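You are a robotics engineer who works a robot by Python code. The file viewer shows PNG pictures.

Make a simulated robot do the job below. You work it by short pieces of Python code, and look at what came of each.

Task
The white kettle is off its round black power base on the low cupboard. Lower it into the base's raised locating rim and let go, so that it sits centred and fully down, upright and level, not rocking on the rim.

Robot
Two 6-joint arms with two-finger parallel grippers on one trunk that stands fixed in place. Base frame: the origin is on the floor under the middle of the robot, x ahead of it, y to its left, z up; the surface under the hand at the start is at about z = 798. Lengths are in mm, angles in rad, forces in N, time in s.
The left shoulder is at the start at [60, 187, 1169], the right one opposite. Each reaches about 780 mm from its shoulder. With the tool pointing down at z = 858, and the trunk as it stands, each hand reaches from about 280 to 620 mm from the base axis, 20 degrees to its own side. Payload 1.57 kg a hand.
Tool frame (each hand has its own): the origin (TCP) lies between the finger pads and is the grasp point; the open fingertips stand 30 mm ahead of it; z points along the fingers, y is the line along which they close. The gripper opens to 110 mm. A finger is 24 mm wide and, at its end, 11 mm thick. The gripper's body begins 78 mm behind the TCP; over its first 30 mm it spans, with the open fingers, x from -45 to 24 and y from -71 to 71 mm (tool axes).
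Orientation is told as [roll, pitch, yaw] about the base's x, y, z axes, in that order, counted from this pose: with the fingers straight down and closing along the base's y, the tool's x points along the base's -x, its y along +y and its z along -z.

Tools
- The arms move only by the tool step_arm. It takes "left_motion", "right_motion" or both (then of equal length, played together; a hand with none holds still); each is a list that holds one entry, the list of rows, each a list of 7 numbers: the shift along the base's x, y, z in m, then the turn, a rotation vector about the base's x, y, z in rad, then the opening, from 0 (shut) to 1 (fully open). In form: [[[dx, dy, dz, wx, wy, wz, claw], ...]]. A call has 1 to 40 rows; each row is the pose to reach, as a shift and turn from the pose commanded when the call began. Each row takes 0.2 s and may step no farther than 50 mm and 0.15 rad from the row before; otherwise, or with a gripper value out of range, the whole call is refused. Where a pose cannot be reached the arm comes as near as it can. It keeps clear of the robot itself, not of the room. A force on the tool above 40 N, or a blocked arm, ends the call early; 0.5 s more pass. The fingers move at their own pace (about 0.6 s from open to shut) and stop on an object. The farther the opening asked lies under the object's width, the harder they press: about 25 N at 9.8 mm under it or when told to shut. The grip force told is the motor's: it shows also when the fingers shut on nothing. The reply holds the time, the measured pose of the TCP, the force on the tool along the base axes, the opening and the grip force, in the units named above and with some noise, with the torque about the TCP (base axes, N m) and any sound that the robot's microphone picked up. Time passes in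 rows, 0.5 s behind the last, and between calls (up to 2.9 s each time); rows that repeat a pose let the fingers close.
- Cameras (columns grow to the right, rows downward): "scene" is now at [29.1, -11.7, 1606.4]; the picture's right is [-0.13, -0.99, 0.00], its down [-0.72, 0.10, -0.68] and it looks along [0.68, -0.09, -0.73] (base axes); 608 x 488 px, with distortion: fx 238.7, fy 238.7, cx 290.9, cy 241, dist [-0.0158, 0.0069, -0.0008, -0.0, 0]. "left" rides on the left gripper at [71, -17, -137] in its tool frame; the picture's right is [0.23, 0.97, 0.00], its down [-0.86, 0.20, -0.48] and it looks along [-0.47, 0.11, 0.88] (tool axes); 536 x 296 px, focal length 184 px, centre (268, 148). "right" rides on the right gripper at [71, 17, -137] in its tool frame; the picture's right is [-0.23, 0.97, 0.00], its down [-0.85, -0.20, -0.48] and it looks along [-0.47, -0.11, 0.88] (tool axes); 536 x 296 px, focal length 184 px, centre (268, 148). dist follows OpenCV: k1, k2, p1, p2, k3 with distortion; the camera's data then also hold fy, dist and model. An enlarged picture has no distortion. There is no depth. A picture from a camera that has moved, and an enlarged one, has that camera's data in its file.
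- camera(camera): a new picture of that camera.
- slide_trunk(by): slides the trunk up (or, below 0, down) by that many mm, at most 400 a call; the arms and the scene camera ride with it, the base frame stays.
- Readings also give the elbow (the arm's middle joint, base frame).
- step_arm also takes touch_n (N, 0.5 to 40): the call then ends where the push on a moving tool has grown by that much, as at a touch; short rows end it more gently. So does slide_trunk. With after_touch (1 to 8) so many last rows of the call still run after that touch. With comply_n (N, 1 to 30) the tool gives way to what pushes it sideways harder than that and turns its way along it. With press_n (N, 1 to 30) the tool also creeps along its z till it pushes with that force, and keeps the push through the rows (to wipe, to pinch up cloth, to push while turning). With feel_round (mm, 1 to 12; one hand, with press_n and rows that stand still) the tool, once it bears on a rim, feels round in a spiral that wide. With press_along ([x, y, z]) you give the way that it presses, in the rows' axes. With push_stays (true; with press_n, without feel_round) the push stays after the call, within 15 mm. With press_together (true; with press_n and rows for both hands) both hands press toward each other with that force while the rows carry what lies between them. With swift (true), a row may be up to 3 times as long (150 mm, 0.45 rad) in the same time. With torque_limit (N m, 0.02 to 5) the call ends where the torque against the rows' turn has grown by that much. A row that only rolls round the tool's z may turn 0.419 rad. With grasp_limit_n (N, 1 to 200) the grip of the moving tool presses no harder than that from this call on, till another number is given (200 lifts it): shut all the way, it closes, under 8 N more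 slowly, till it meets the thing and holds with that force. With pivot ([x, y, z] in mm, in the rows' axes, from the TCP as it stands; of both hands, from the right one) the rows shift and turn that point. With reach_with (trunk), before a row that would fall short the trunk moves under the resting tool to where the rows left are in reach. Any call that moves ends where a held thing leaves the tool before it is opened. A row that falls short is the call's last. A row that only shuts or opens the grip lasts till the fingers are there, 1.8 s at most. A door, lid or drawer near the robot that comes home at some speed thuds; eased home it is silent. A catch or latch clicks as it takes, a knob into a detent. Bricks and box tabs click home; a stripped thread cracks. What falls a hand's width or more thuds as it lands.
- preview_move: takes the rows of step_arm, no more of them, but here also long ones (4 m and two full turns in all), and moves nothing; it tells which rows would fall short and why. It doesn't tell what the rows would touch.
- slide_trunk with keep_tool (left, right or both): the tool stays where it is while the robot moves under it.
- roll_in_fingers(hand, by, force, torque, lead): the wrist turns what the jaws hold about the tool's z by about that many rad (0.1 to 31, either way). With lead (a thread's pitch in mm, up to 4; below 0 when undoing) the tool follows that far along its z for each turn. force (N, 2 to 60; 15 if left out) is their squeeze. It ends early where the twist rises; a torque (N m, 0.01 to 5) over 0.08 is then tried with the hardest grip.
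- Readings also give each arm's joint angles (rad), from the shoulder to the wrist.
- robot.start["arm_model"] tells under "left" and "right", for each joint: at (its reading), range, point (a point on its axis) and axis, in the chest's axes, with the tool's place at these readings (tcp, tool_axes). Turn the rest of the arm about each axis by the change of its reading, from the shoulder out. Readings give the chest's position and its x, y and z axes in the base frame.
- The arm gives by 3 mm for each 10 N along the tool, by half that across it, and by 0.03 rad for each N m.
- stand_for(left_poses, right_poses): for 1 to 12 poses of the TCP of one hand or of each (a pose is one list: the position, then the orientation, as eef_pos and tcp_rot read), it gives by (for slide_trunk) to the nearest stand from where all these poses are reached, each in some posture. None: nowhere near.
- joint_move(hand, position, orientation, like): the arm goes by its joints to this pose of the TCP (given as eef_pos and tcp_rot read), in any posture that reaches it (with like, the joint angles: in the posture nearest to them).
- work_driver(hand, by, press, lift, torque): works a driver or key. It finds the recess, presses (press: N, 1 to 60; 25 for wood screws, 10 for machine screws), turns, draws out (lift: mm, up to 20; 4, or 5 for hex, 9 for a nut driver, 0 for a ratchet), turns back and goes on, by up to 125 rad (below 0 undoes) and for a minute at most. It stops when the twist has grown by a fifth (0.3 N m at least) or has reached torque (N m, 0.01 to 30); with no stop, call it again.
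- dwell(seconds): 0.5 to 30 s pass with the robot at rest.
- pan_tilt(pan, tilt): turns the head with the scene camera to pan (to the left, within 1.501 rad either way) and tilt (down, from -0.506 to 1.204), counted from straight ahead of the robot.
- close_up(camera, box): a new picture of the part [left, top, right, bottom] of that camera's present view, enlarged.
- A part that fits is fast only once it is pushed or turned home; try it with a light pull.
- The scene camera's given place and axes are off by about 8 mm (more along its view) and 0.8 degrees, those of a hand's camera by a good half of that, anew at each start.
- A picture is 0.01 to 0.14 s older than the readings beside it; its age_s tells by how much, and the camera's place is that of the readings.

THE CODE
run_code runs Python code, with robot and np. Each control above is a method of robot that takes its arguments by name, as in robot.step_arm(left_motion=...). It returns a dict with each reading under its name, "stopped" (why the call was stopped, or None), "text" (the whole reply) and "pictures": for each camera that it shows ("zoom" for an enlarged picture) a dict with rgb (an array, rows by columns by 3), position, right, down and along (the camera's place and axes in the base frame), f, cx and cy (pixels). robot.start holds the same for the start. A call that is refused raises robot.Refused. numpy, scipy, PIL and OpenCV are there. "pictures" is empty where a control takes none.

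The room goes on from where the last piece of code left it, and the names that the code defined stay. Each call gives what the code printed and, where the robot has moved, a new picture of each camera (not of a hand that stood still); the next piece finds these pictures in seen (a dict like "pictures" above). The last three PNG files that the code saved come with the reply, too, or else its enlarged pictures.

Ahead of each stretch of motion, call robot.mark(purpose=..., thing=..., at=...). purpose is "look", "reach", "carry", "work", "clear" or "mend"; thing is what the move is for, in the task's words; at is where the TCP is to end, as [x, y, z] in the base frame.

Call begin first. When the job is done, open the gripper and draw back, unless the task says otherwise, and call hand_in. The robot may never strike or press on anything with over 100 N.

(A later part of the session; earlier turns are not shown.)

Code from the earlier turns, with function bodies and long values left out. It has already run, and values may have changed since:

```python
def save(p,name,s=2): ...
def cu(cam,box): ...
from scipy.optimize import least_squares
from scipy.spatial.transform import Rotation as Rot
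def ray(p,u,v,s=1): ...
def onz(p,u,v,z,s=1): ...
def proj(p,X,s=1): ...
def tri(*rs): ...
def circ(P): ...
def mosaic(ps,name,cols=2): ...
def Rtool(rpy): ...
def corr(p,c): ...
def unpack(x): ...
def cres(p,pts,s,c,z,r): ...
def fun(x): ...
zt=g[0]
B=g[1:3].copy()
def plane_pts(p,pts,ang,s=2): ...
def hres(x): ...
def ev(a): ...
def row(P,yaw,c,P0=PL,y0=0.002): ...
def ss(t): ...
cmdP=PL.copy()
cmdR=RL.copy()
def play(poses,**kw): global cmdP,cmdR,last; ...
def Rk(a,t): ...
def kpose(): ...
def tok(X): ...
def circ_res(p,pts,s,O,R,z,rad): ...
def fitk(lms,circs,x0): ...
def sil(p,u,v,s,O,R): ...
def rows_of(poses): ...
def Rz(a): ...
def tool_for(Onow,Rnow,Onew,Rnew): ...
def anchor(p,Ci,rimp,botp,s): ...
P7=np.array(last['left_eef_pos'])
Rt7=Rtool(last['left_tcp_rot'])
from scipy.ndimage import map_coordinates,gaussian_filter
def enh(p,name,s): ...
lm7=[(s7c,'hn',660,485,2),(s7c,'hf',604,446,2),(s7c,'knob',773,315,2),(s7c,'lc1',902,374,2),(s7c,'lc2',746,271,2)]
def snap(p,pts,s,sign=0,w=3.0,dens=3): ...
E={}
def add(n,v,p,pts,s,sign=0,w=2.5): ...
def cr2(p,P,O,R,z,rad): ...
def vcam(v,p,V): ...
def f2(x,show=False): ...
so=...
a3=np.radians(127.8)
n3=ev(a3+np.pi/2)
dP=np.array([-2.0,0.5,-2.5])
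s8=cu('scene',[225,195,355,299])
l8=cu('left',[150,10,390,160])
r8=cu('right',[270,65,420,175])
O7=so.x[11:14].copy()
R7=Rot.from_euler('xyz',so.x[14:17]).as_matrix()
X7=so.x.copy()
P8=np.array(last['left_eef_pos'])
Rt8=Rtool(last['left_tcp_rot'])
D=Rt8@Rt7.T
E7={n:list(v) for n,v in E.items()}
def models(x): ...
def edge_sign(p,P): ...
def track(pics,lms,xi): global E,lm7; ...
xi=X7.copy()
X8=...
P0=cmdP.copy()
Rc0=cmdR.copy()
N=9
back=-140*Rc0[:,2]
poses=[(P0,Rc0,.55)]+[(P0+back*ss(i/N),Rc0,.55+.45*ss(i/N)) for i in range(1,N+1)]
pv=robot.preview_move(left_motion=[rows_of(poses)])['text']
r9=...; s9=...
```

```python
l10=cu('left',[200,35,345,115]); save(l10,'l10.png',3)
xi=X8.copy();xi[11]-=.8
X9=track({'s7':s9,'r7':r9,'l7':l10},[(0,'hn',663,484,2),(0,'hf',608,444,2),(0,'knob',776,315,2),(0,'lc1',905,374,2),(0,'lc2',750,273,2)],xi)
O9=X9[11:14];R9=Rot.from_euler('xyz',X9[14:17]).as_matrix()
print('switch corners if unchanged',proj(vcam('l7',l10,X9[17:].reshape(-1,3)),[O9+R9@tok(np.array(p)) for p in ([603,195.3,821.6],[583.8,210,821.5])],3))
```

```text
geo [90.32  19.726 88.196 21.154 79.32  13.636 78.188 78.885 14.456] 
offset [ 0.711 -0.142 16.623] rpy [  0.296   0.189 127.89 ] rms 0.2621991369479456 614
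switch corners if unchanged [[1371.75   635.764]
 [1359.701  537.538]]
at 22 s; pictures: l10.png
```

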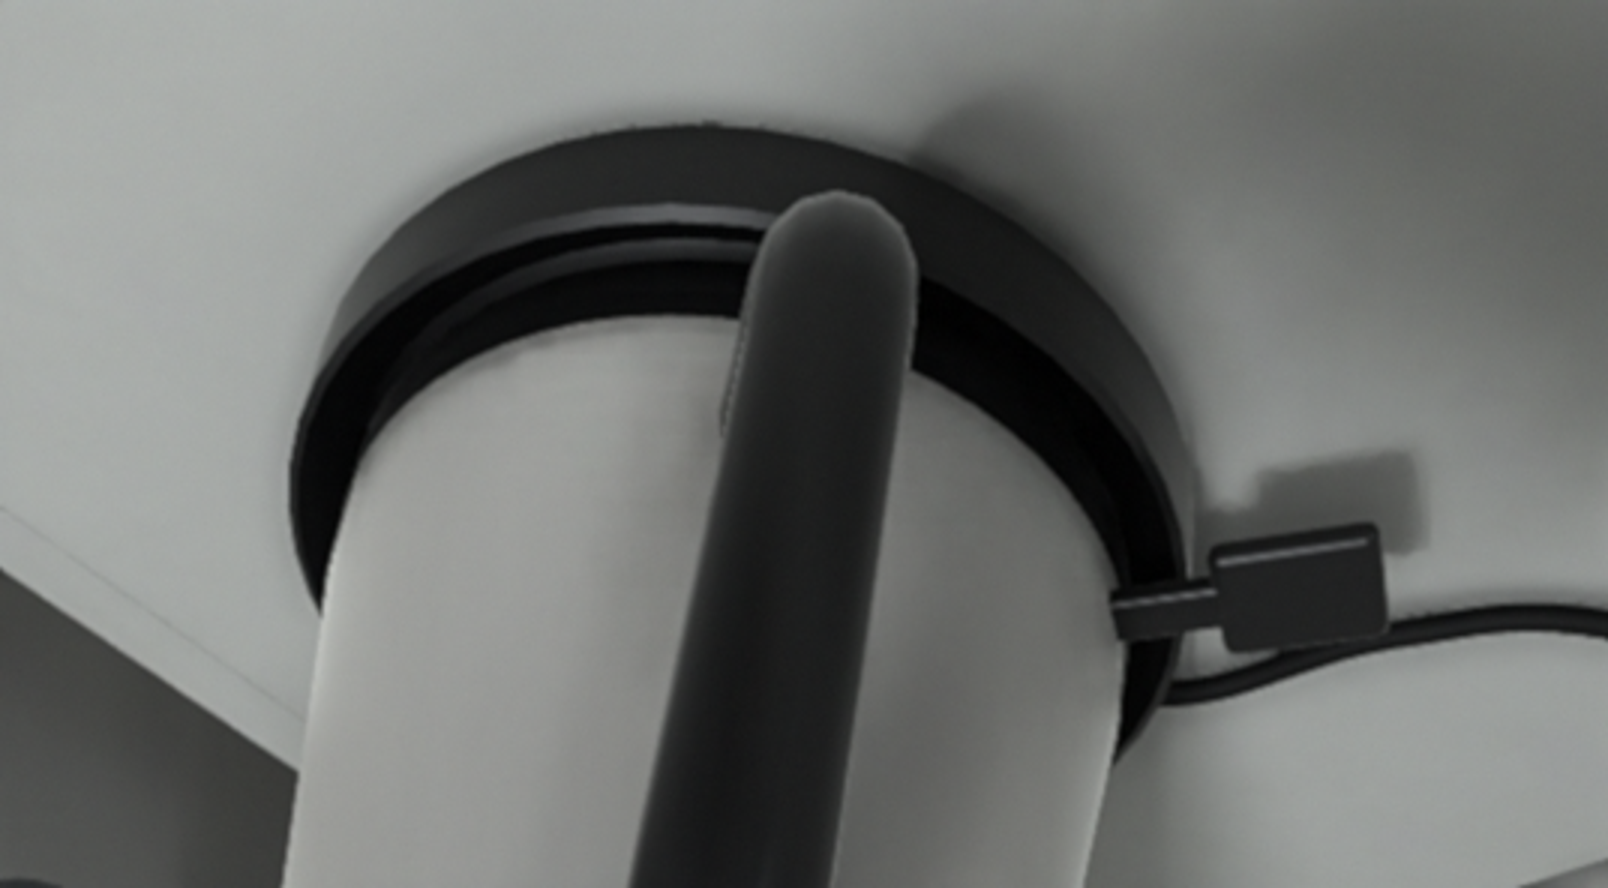

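Request:
hand_in()

```text
Handed in.
```

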